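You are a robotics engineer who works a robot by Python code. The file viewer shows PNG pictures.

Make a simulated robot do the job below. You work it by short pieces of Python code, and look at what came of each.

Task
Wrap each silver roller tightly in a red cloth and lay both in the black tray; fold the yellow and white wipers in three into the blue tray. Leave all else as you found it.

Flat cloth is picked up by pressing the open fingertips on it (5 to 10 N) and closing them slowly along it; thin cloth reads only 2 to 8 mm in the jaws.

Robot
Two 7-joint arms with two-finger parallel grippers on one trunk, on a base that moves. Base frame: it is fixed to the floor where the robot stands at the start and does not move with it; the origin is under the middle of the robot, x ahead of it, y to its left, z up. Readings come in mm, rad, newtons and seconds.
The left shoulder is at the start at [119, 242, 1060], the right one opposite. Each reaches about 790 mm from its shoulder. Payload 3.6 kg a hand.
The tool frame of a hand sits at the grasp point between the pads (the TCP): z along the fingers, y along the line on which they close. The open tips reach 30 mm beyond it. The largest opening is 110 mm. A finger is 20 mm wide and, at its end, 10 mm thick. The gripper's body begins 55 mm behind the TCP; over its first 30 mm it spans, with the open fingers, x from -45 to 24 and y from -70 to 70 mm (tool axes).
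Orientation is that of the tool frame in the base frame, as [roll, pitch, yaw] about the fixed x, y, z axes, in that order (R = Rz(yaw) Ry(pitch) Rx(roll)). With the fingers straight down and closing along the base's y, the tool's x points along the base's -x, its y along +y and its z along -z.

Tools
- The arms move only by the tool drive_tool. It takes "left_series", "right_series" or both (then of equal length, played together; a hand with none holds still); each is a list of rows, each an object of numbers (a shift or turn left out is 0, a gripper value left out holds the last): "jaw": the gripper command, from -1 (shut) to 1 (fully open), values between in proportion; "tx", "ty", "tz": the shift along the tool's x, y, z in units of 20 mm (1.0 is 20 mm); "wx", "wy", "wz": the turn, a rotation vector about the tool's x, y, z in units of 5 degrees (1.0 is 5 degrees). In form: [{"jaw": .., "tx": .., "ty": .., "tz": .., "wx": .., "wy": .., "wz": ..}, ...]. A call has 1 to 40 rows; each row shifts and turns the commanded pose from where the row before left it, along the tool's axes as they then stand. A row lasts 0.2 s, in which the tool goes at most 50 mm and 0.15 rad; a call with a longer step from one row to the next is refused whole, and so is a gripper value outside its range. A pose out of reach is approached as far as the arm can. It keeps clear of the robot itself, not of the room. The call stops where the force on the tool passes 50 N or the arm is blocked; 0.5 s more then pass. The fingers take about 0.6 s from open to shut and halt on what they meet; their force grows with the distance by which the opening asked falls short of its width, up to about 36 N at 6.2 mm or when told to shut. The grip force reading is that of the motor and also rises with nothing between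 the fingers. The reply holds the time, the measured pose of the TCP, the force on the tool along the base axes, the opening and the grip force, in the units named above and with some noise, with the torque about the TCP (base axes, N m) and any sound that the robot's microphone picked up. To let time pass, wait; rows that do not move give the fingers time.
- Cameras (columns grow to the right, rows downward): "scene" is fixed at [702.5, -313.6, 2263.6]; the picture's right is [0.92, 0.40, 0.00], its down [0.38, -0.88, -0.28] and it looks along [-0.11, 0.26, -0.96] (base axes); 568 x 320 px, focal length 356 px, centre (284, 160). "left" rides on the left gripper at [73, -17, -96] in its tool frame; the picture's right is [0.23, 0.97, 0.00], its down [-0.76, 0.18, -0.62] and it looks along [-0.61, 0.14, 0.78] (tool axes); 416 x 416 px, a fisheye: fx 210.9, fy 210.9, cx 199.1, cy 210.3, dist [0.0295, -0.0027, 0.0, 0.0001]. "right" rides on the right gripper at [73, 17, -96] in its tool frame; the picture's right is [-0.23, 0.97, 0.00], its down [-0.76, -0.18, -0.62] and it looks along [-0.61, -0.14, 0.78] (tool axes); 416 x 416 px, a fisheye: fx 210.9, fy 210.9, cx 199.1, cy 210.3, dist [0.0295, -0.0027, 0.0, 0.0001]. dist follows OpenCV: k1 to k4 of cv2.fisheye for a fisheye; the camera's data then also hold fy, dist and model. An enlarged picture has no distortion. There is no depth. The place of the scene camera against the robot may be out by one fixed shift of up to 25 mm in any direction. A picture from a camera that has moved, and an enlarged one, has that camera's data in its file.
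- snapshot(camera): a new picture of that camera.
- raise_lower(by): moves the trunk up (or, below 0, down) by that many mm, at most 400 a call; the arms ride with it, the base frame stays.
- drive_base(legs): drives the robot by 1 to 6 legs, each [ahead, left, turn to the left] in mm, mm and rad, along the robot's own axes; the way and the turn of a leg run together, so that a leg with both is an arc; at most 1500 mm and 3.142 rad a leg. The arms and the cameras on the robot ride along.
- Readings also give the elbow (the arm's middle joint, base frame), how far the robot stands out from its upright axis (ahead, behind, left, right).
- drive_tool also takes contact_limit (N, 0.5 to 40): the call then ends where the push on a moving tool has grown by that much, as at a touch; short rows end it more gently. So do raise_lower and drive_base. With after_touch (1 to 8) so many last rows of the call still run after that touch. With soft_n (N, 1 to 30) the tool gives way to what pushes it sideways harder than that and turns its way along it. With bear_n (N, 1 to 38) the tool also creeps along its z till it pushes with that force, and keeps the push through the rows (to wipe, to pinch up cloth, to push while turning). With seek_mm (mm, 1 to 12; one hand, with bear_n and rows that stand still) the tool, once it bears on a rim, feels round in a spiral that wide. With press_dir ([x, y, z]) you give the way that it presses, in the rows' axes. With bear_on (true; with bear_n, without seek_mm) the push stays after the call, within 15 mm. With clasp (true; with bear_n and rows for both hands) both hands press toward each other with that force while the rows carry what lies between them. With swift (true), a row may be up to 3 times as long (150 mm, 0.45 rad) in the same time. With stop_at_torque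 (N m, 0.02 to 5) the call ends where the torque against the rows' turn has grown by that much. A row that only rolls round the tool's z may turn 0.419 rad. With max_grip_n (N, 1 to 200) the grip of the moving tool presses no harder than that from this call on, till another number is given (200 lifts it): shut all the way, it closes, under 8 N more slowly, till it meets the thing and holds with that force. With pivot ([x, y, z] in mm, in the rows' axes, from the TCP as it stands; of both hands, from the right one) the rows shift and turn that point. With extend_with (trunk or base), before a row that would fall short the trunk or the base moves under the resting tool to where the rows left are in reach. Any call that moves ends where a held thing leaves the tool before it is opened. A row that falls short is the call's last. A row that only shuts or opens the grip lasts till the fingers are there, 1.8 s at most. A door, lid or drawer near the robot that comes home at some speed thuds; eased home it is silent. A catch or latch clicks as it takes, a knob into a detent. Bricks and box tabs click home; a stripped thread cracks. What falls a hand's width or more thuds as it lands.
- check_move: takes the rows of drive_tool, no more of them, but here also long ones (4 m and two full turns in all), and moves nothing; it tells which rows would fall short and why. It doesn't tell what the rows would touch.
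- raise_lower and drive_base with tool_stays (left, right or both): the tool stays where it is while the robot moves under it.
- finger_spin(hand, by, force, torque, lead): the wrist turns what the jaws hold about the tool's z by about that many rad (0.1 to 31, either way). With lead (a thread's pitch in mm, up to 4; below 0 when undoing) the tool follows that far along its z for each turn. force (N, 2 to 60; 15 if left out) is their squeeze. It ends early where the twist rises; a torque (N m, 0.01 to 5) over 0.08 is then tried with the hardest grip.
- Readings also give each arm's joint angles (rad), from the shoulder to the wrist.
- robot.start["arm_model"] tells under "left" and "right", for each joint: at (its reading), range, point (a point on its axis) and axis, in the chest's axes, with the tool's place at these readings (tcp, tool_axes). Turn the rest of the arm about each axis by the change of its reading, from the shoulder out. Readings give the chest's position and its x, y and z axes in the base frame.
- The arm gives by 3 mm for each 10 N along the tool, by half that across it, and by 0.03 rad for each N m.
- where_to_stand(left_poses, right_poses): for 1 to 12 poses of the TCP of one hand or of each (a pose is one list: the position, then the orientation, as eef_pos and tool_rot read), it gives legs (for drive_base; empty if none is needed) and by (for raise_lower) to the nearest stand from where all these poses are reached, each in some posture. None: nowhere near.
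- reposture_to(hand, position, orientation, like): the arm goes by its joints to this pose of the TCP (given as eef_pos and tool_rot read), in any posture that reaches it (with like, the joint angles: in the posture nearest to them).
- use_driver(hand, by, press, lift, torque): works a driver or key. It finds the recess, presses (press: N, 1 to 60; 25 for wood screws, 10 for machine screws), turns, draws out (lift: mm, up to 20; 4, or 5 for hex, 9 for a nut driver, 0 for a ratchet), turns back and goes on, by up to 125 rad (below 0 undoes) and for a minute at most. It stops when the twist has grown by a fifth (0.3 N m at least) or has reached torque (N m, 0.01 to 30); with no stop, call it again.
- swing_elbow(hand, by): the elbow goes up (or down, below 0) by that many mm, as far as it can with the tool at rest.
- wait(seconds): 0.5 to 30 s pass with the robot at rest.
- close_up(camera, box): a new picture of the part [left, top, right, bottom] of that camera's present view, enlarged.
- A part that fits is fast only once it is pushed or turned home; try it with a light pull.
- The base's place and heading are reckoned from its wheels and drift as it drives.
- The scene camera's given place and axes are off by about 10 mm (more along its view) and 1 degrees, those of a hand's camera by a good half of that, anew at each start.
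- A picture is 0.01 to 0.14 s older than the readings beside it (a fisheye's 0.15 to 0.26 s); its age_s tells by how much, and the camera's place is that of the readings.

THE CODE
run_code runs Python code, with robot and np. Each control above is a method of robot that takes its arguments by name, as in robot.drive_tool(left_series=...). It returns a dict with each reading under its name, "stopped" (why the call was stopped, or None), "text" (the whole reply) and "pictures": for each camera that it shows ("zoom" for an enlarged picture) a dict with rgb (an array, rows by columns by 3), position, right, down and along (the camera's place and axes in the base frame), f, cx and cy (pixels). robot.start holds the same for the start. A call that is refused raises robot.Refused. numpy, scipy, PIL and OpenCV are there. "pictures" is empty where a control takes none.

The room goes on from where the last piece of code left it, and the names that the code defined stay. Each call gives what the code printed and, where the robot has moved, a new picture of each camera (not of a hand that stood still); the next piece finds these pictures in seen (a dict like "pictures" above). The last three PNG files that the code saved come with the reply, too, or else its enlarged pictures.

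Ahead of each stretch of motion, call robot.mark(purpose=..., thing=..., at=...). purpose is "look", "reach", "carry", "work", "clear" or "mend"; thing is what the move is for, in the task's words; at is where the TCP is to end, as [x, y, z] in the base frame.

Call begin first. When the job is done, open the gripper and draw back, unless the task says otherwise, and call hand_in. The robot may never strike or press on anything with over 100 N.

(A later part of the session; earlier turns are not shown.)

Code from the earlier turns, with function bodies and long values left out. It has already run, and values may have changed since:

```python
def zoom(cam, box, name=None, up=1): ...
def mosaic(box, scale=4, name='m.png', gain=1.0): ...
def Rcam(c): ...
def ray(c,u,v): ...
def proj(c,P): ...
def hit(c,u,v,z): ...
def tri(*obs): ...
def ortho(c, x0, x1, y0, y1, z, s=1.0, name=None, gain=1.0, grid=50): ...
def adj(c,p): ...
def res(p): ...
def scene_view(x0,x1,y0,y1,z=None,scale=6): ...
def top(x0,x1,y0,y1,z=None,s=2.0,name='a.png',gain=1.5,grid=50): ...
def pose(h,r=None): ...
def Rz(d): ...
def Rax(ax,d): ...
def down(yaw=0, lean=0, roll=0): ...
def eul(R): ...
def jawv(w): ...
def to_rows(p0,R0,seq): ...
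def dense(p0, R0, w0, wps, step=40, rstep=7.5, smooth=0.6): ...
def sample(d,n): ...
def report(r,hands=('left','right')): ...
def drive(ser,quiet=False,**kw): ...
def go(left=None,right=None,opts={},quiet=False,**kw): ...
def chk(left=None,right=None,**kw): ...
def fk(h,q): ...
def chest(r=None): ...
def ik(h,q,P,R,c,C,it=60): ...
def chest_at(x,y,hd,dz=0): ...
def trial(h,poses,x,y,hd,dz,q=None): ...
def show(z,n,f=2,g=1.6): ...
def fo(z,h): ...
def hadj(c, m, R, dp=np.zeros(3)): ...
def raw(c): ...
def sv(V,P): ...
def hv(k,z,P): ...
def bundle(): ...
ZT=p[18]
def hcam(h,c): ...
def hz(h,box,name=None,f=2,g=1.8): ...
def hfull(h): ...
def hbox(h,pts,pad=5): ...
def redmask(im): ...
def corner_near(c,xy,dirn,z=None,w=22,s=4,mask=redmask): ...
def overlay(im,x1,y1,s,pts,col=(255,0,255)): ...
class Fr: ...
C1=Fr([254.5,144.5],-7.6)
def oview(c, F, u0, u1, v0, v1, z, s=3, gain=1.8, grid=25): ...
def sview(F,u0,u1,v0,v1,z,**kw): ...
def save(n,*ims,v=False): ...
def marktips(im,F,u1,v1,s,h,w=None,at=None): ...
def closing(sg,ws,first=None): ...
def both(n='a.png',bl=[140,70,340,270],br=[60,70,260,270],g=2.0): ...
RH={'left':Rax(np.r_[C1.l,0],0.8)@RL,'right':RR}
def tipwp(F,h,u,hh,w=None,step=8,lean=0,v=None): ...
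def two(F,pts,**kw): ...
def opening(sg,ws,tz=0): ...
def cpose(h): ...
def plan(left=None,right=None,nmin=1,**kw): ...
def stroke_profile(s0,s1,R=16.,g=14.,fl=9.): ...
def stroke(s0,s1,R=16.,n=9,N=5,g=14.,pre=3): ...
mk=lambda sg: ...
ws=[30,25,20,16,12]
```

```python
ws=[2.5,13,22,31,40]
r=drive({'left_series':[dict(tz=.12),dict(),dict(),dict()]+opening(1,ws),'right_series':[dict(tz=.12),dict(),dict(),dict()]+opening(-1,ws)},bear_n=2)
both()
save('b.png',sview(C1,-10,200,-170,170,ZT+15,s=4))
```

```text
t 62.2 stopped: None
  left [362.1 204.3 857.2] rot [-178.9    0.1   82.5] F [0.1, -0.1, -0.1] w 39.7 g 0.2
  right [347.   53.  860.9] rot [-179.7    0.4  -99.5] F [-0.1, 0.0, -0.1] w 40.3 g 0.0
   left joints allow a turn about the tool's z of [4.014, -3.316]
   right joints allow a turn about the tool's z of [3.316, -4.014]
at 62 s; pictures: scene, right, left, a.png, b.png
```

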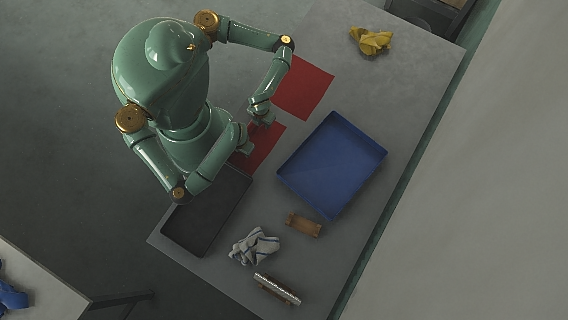

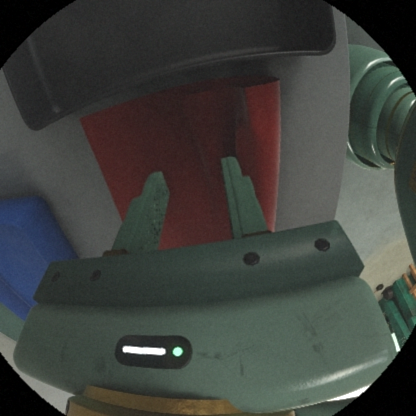

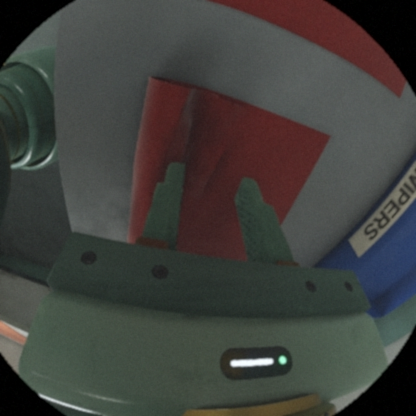

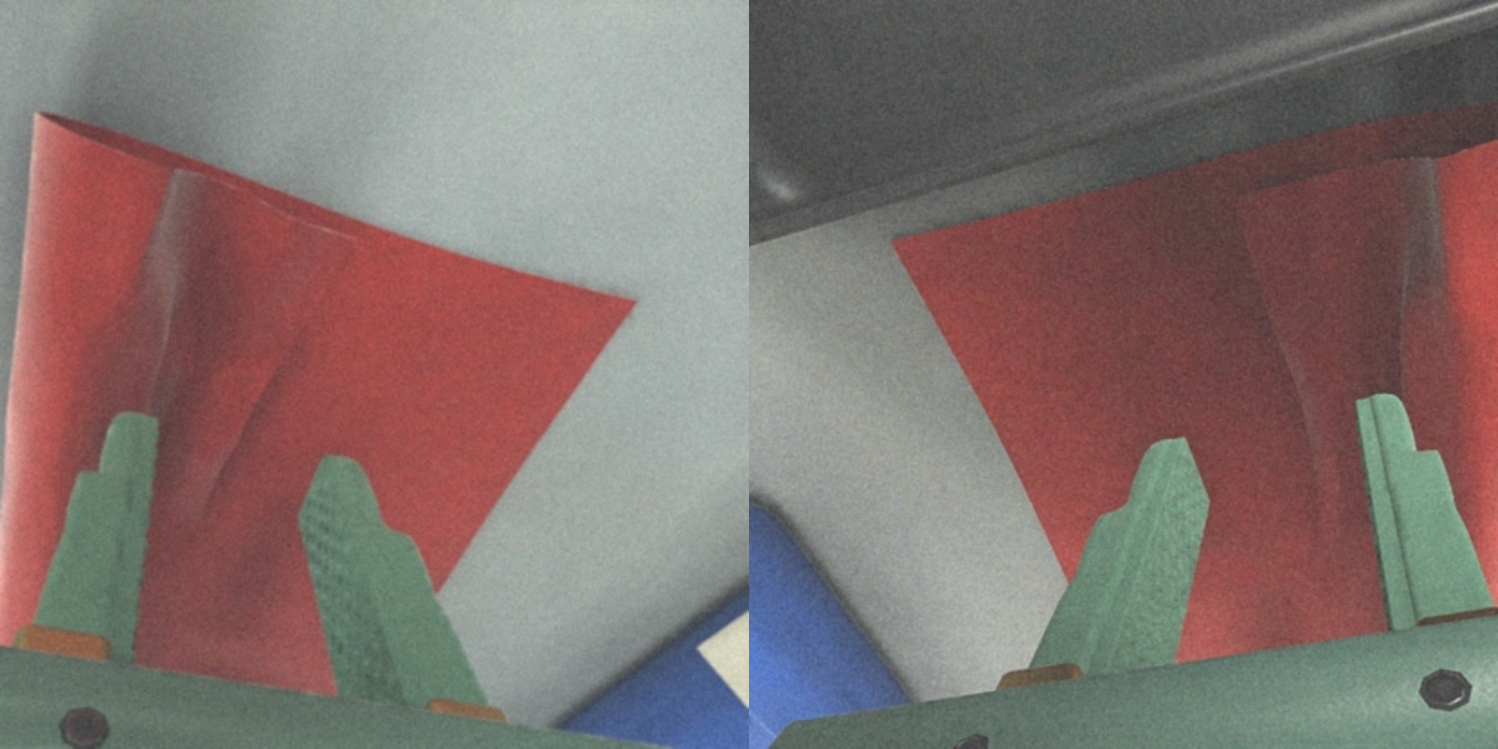

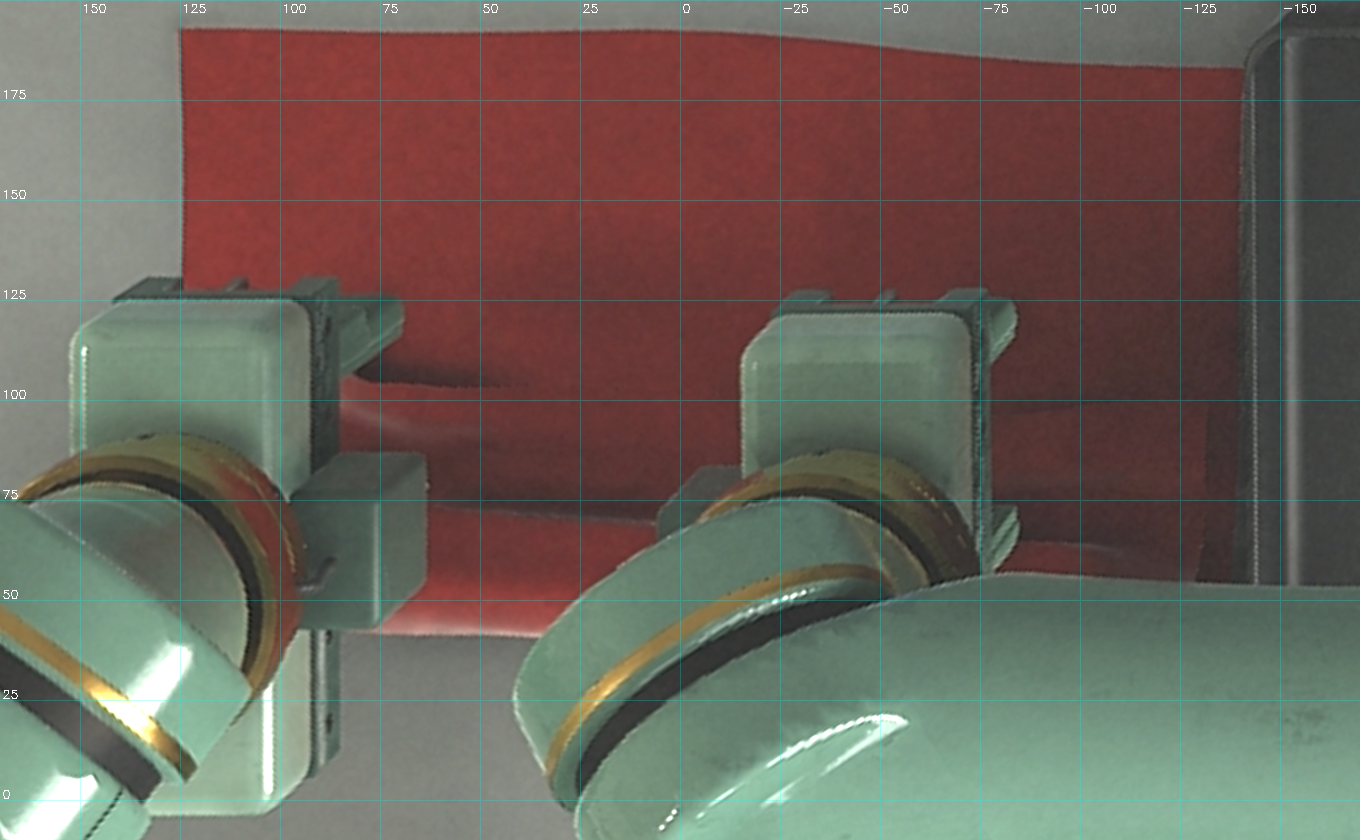

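```python
def reframe(F,u,dyaw,v=0):
    G=Fr([0,0],F.yaw+dyaw); G.o=F(u,v,0)[:2]-u*G.a
    for h in RH: RH[h]=Rz(dyaw)@RH[h]
    return G
C1b=reframe(C1,54.5,-2.3); uc=54.5
r=two(C1b,[(99,38,36,8),(uc-17,39,14,14),(uc-17,33,14,5)],smooth=.3)
both()
save('b.png',sview(C1b,-10,200,-170,170,ZT+15,s=4))
```

```text
t 64.1 stopped: None
  left [304.1 212.4 861.3] rot [-179.5    0.    80.1] F [0.4, -0.3, 0.2] w 13.7 g 0.1
  right [283.3  62.8 866.3] rot [-179.9   -0.4 -102.3] F [0.1, -0.1, -0.1] w 13.7 g 0.1
   left joints allow a turn about the tool's z of [4.189, -3.316]
   right joints allow a turn about the tool's z of [3.142, -4.363]
at 64 s; pictures: scene, right, left, a.png, b.png
```

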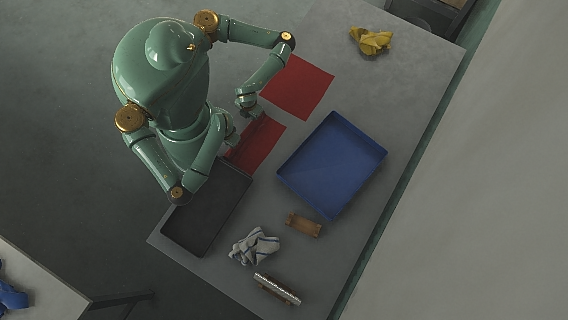

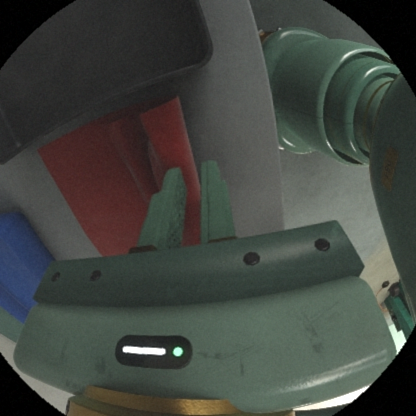

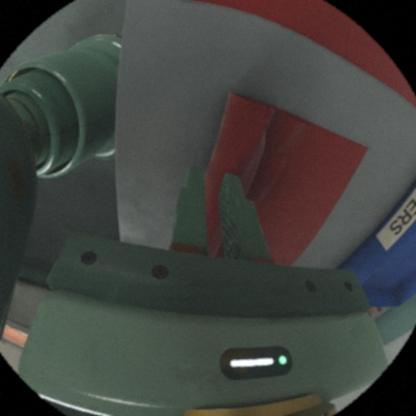

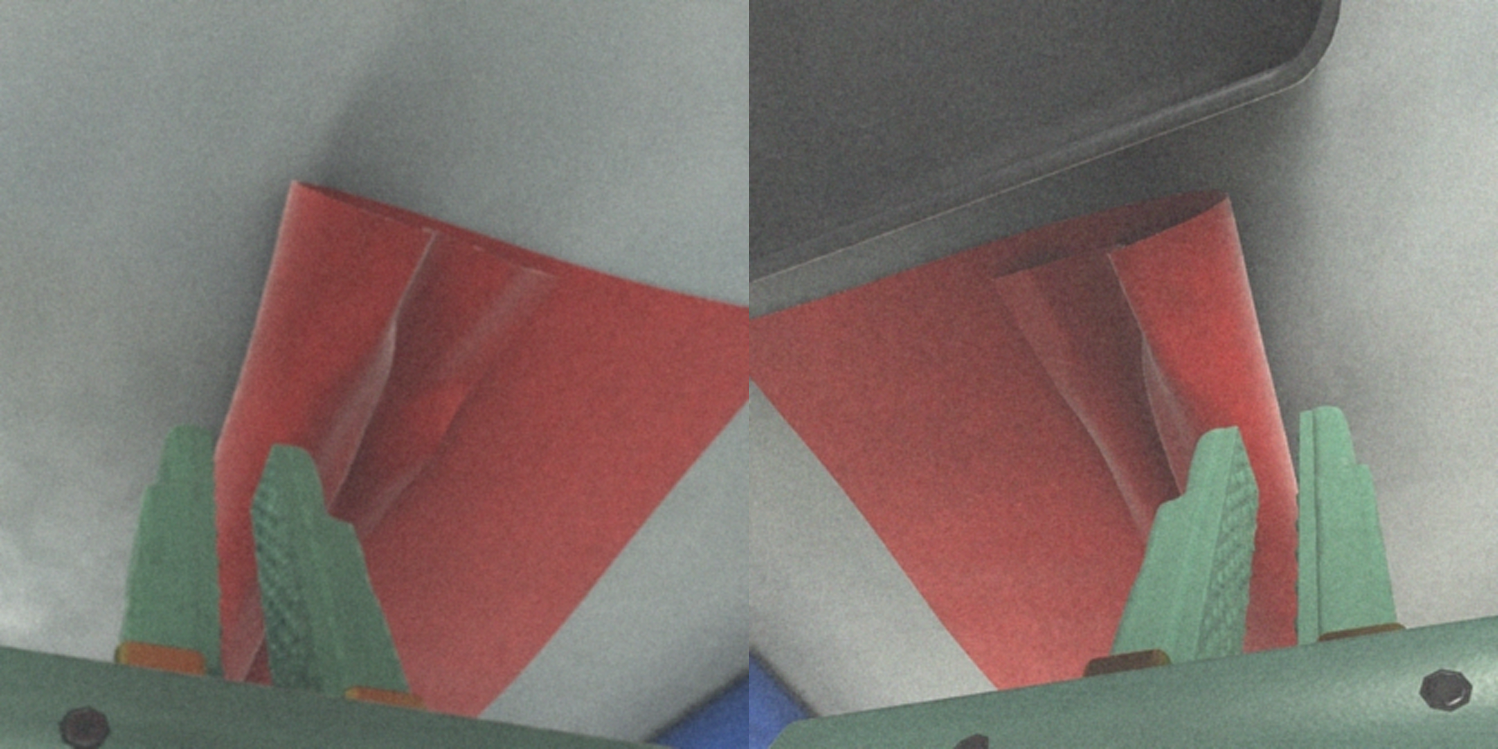

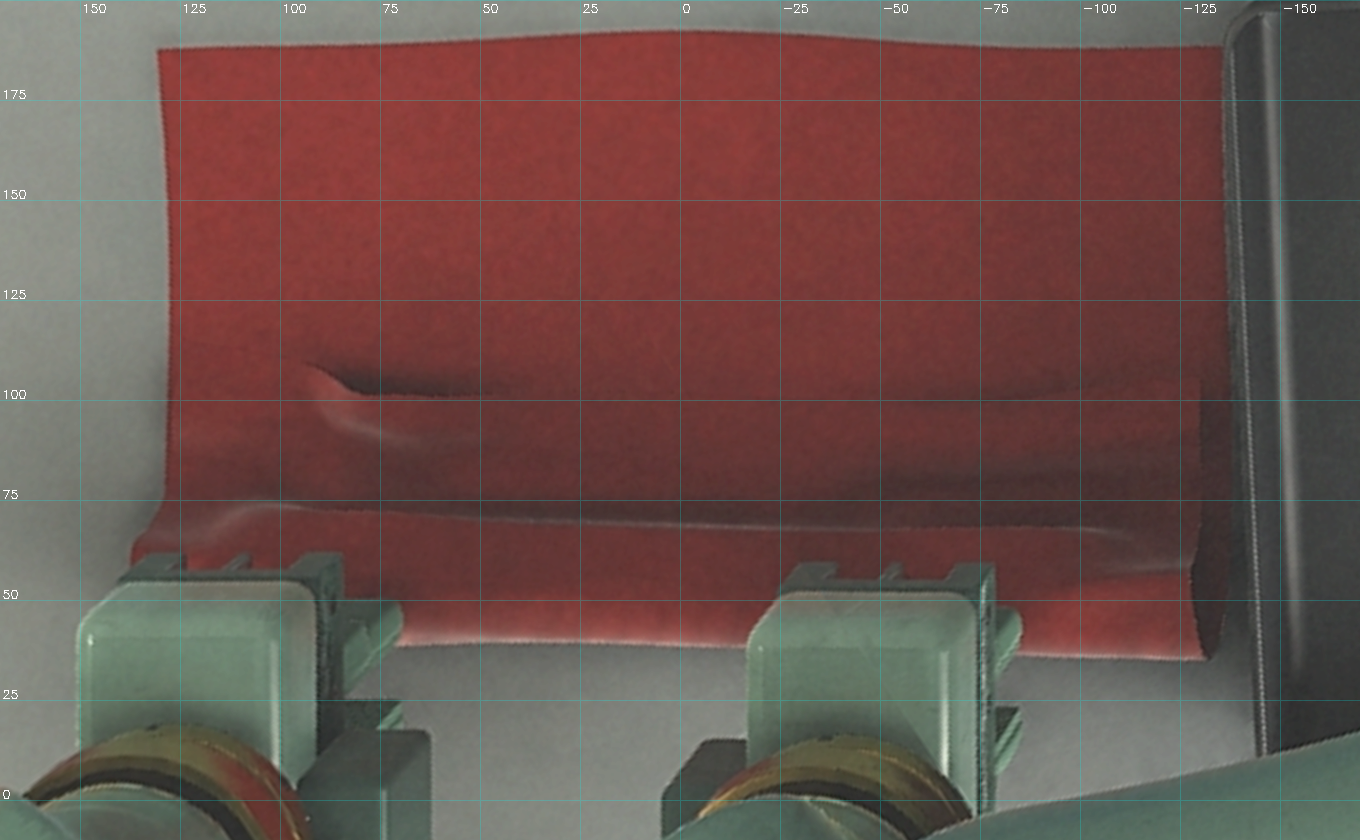

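```python
uc+=stroke(17,-22,R=15.5)
both(bl=[80,70,300,270],br=[100,70,320,270])
save('b.png',sview(C1b,-10,200,-170,170,ZT+15,s=4))
```

```text
t 67.2 stopped: None
  left [381.9 198.6 856.2] rot [-179.5    0.    80.1] F [0.6, -0.9, 3.4] w 13.4 g 0.1
  right [360.2  46.2 862.8] rot [ 180.    -0.3 -102.4] F [0.6, 0.0, 3.9] w 13.4 g 0.2
   left joints allow a turn about the tool's z of [3.84, -3.316]
   right joints allow a turn about the tool's z of [3.142, -4.014]
roll travel 39.7 hand 78.7
at 67 s; pictures: scene, right, left, a.png, b.png
```

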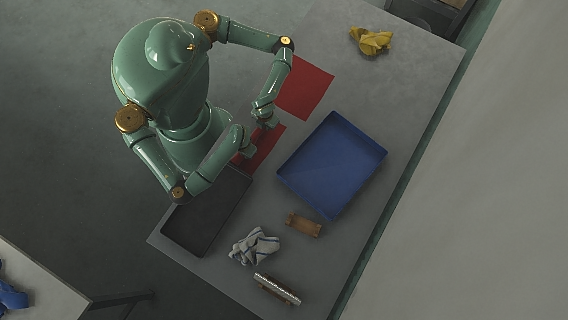

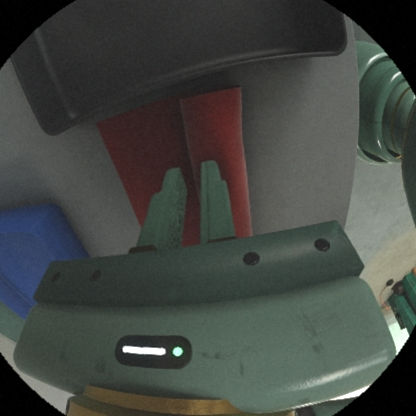

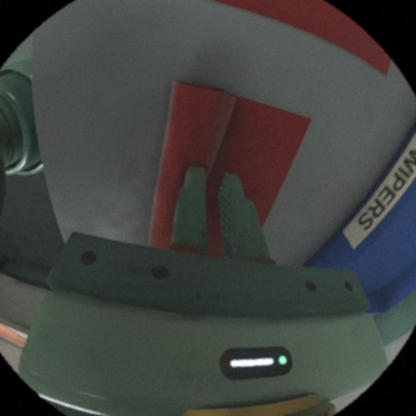

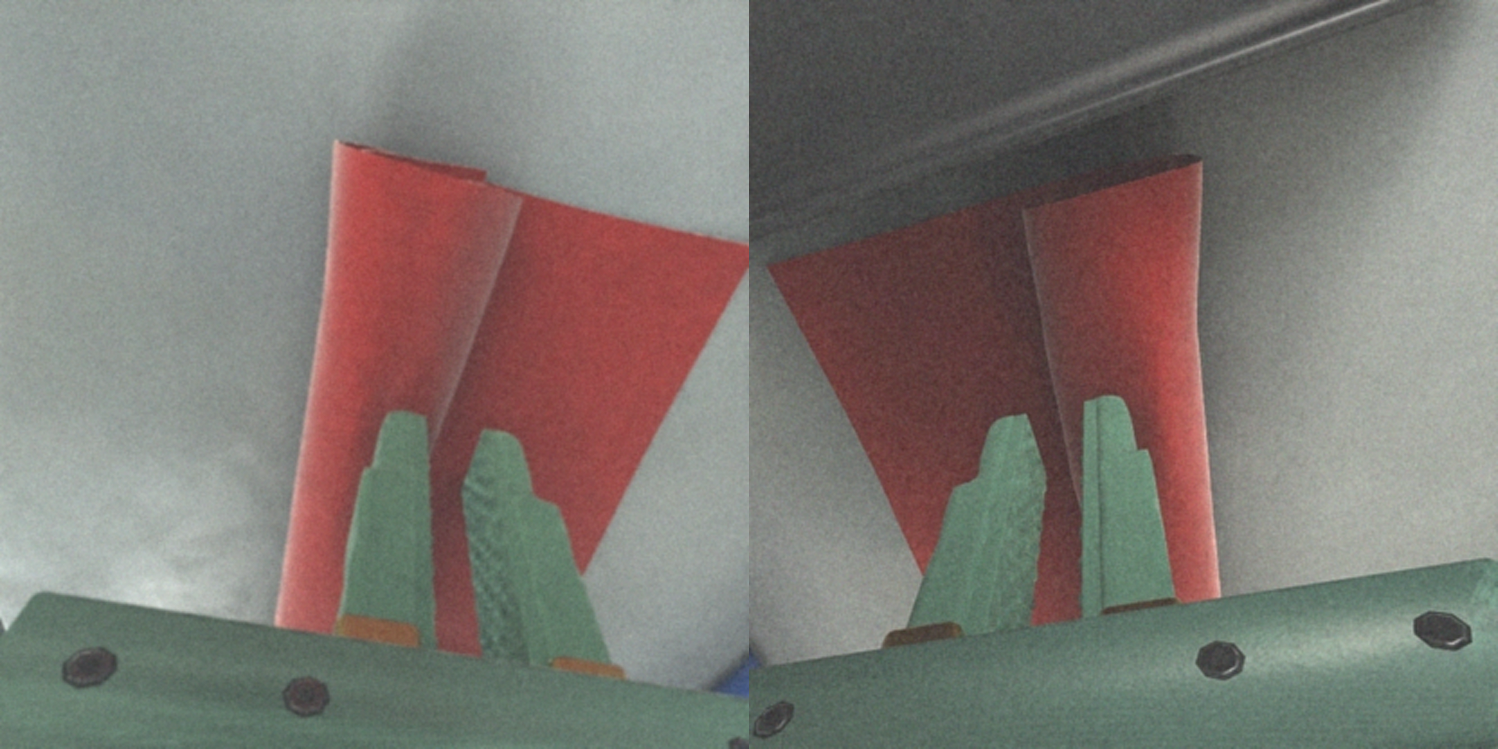

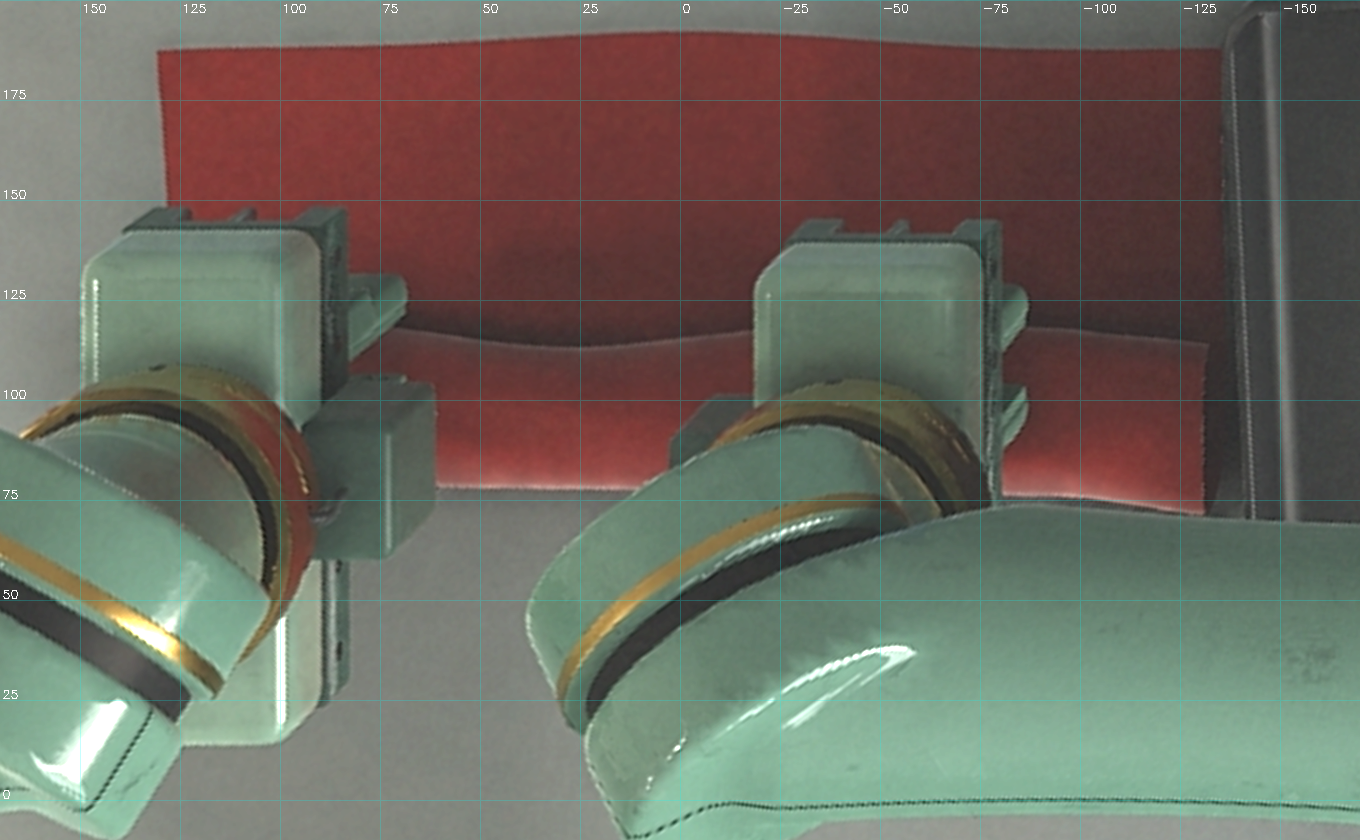

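```python
uc=93.
r=two(C1b,[(117,38,None,8),(uc-16,40,None,14),(uc-16,35,None,5)],smooth=.3)
both(bl=[120,70,320,270],br=[80,70,280,270])
save('b.png',sview(C1b,30,200,-170,170,ZT+15,s=4))
```

```text
t 68.9 stopped: None
  left [343.7 205.5 864.4] rot [-178.9   -0.1   80.1] F [0.3, -0.3, 0.3] w 13.7 g 0.2
  right [322.1  55.7 868.9] rot [ 180.    -0.3 -101.9] F [-0.1, 0.0, -0.2] w 13.7 g 0.0
   left joints allow a turn about the tool's z of [4.014, -3.316]
   right joints allow a turn about the tool's z of [3.142, -4.189]
at 69 s; pictures: scene, right, left, a.png, b.png
```

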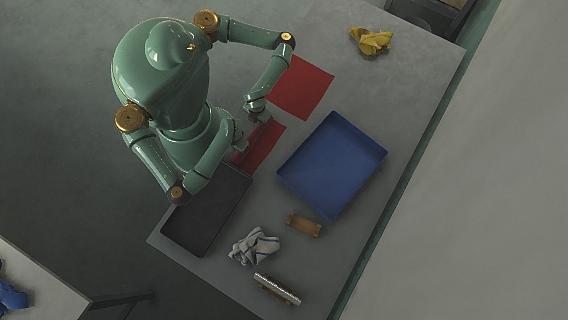

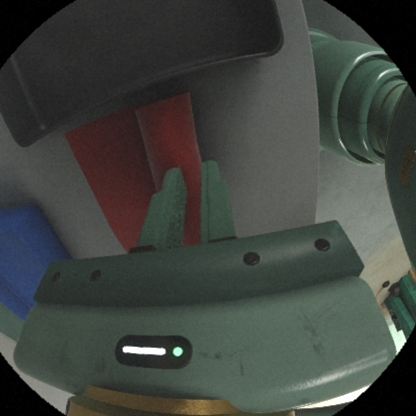

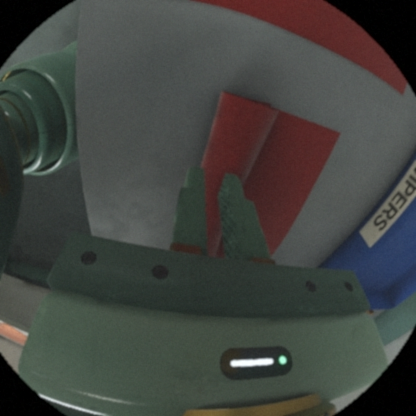

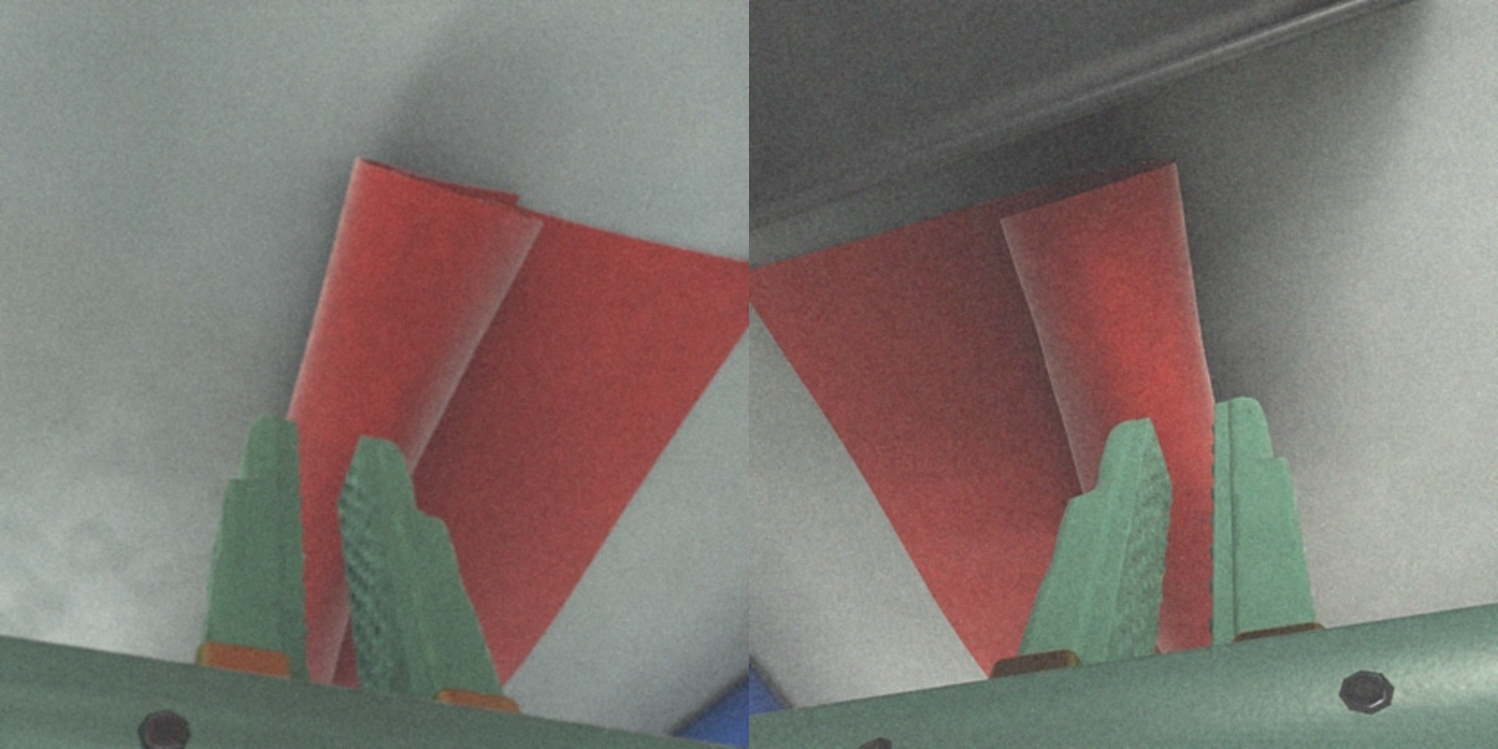

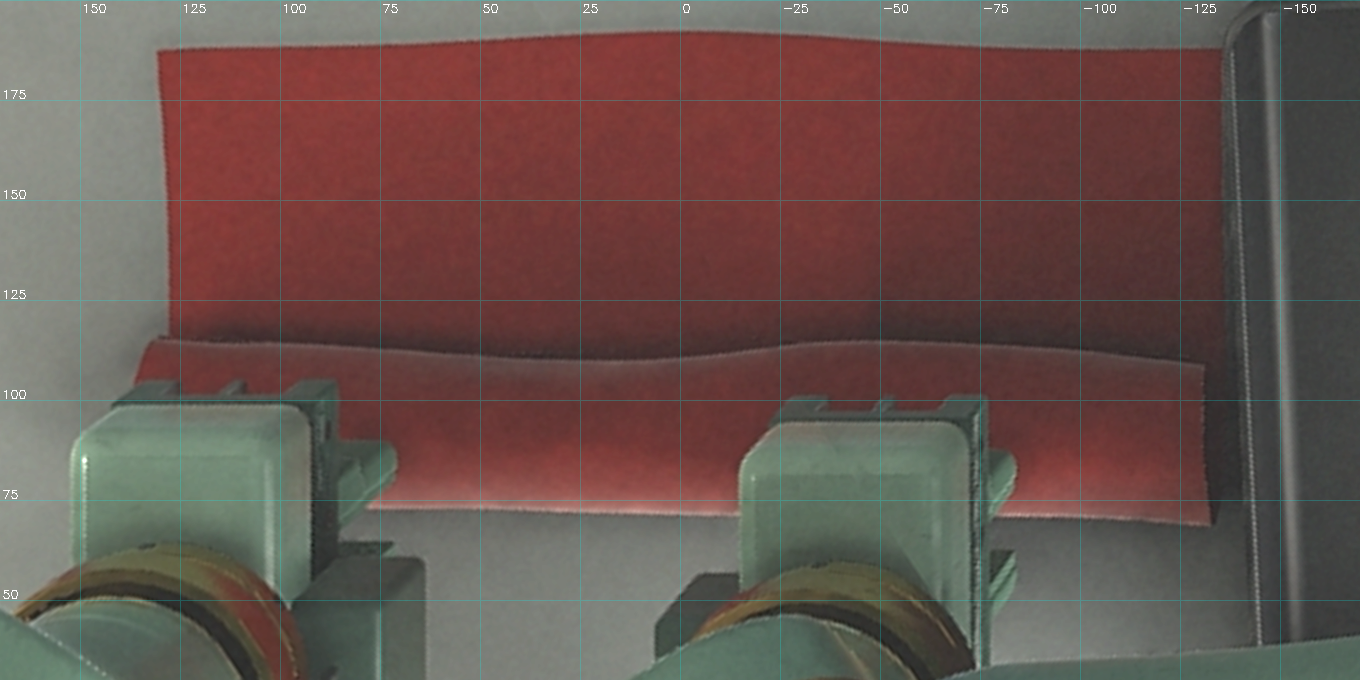

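```python
uc=88.+stroke(11,-23,R=16,N=6)
a=sview(C1b,60,230,-170,170,ZT+15,s=4)
r=two(C1b,[(uc+24,39,None,8),(uc-19,41,None,14),(uc-19,36,None,5)],smooth=.3)
both(bl=[120,70,320,270],br=[80,70,280,270])
save('b.png',a,sview(C1b,60,230,-170,170,ZT+15,s=4),v=True); print(uc)
```

```text
t 71.7 stopped: None
  left [410.9 193.3 857. ] rot [-178.9    0.    80.1] F [0.4, -0.2, 5.0] w 13.7 g 0.1
  right [388.6  42.3 863.5] rot [ 179.8   -0.1 -101.8] F [-0.5, 0.2, 8.9] w 13.7 g 0.2
   left joints allow a turn about the tool's z of [3.84, -3.491]
   right joints allow a turn about the tool's z of [3.316, -3.84]
roll travel 34.7 hand 68.7
t 73.4 stopped: None
  left [370.9 201.2 864.1] rot [-179.5    0.1   80.1] F [0.4, -0.3, 0.1] w 13.7 g 0.0
  right [349.1  49.8 869.6] rot [-179.8    0.1 -101.8] F [-0.1, -0.1, 0.0] w 13.7 g 0.0
   left joints allow a turn about the tool's z of [4.014, -3.316]
   right joints allow a turn about the tool's z of [3.142, -4.014]
122.74001800478564
at 73 s; pictures: scene, right, left, a.png, b.png
```

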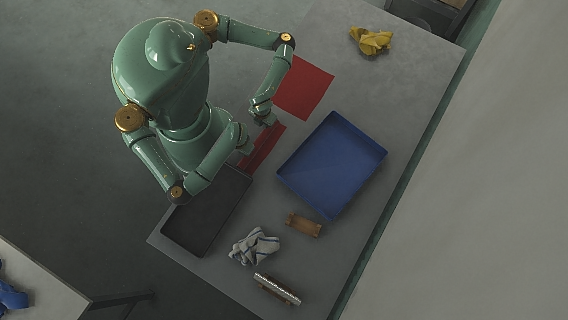

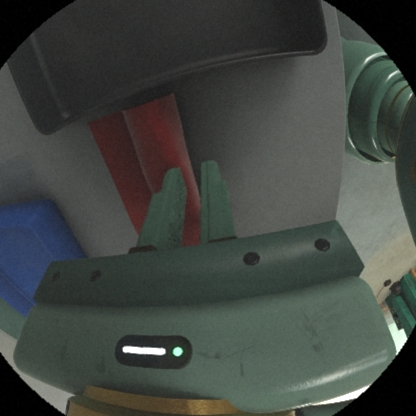

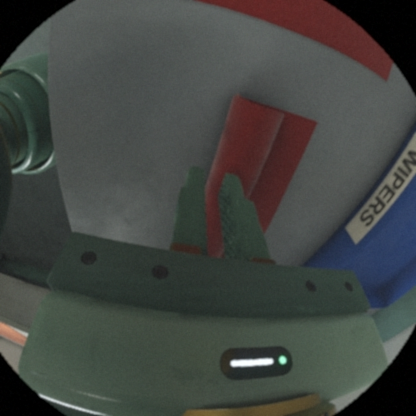

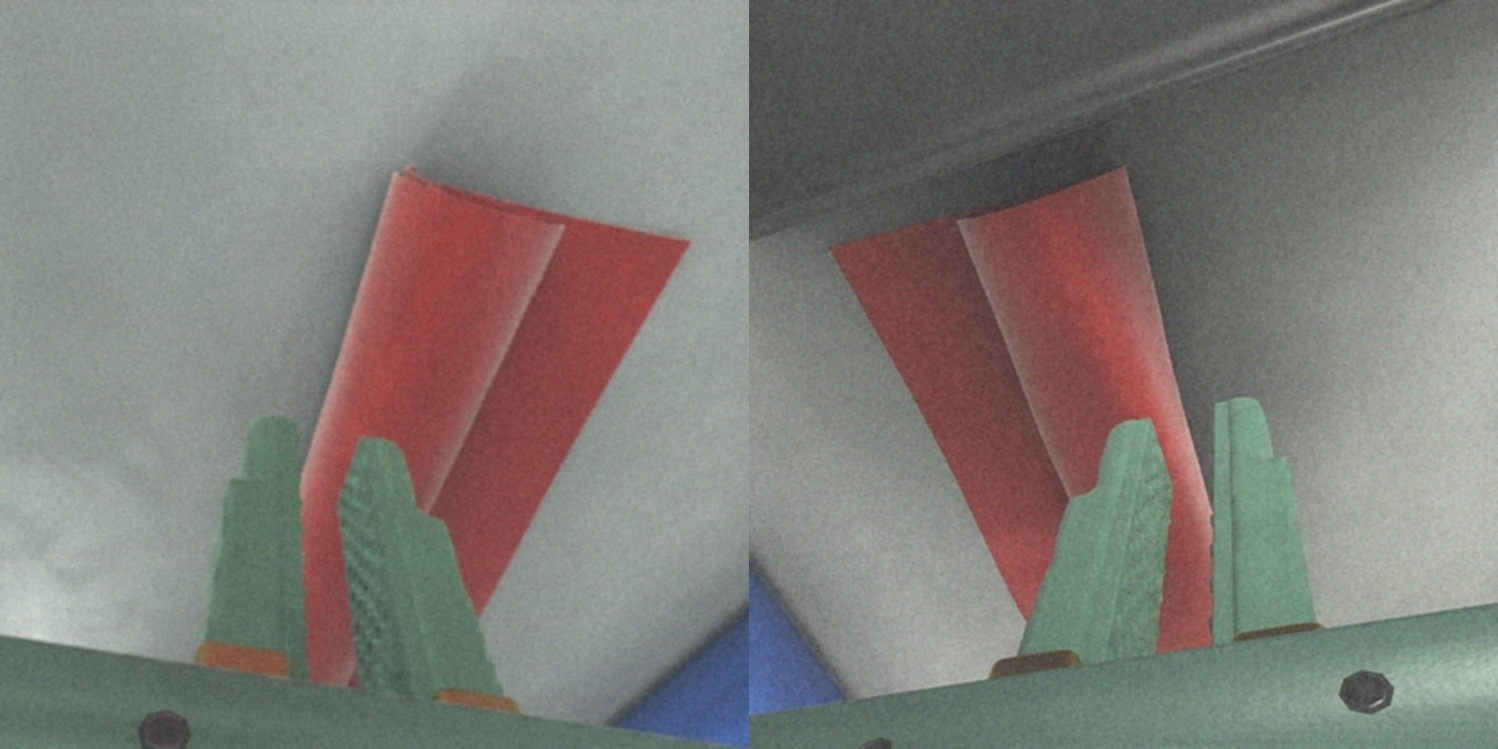

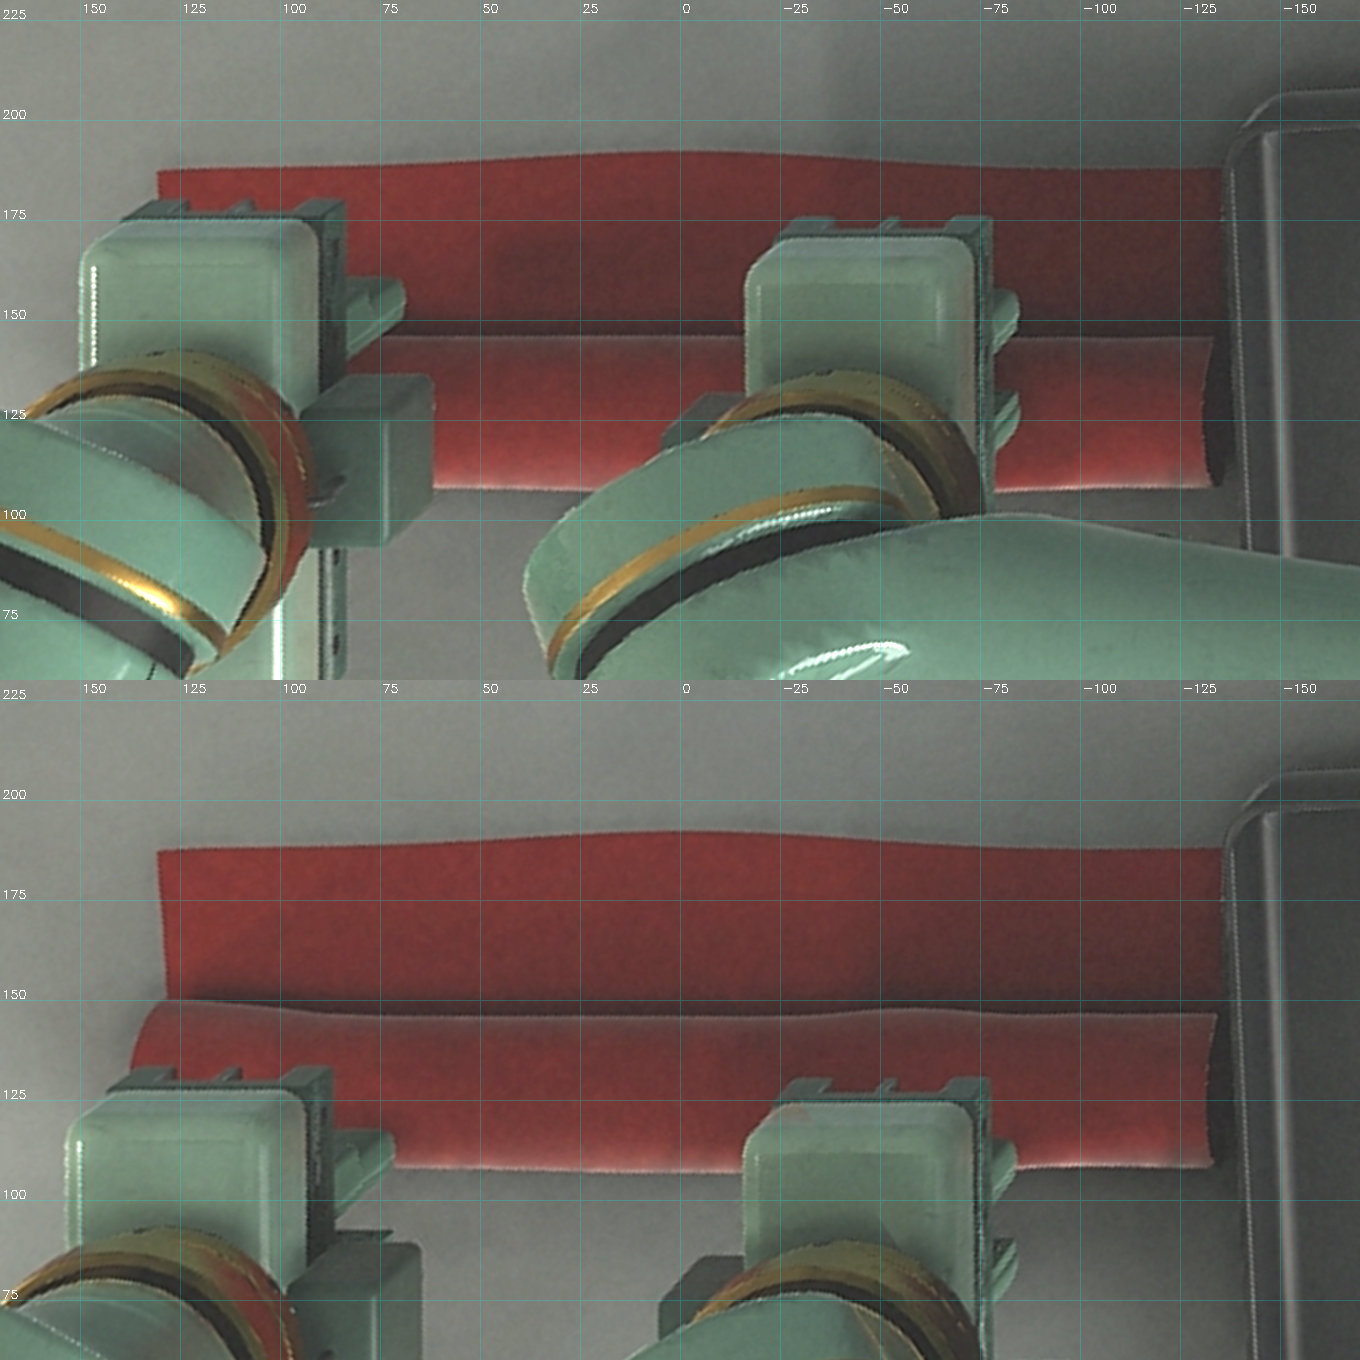

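```python
uc=125.+stroke(21,-21,R=16.5,N=6,n=10)
a=sview(C1b,90,260,-170,170,ZT+15,s=4)
r=two(C1b,[(uc+22,40,None,8),(uc-14,42,None,14),(uc-14,36,None,5)],smooth=.3)
both(bl=[120,70,320,270],br=[80,70,280,270])
save('b.png',a,sview(C1b,90,260,-170,170,ZT+15,s=4),v=True); print(uc)
```

```text
t 76.4 stopped: None
  left [453.7 186.1 857.2] rot [-179.3    0.1   80. ] F [0.3, -0.3, 5.3] w 13.7 g 0.0
  right [432.1  33.  864.4] rot [-180.     0.3 -101.8] F [0.1, 0.4, 7.0] w 13.7 g 0.1
   left joints allow a turn about the tool's z of [3.665, -3.491]
   right joints allow a turn about the tool's z of [3.316, -3.665]
roll travel 42.6 hand 84.6
t 78.2 stopped: None
  left [418.9 191.9 864.7] rot [-179.5    0.1   80.1] F [0.3, -0.2, 0.0] w 13.7 g 0.1
  right [397.5  42.5 868.4] rot [-179.7   -0.2 -101.8] F [0.0, -0.1, -0.2] w 13.7 g 0.0
   left joints allow a turn about the tool's z of [3.84, -3.491]
   right joints allow a turn about the tool's z of [3.316, -3.84]
167.6178751106674
at 78 s; pictures: scene, right, left, a.png, b.png
```

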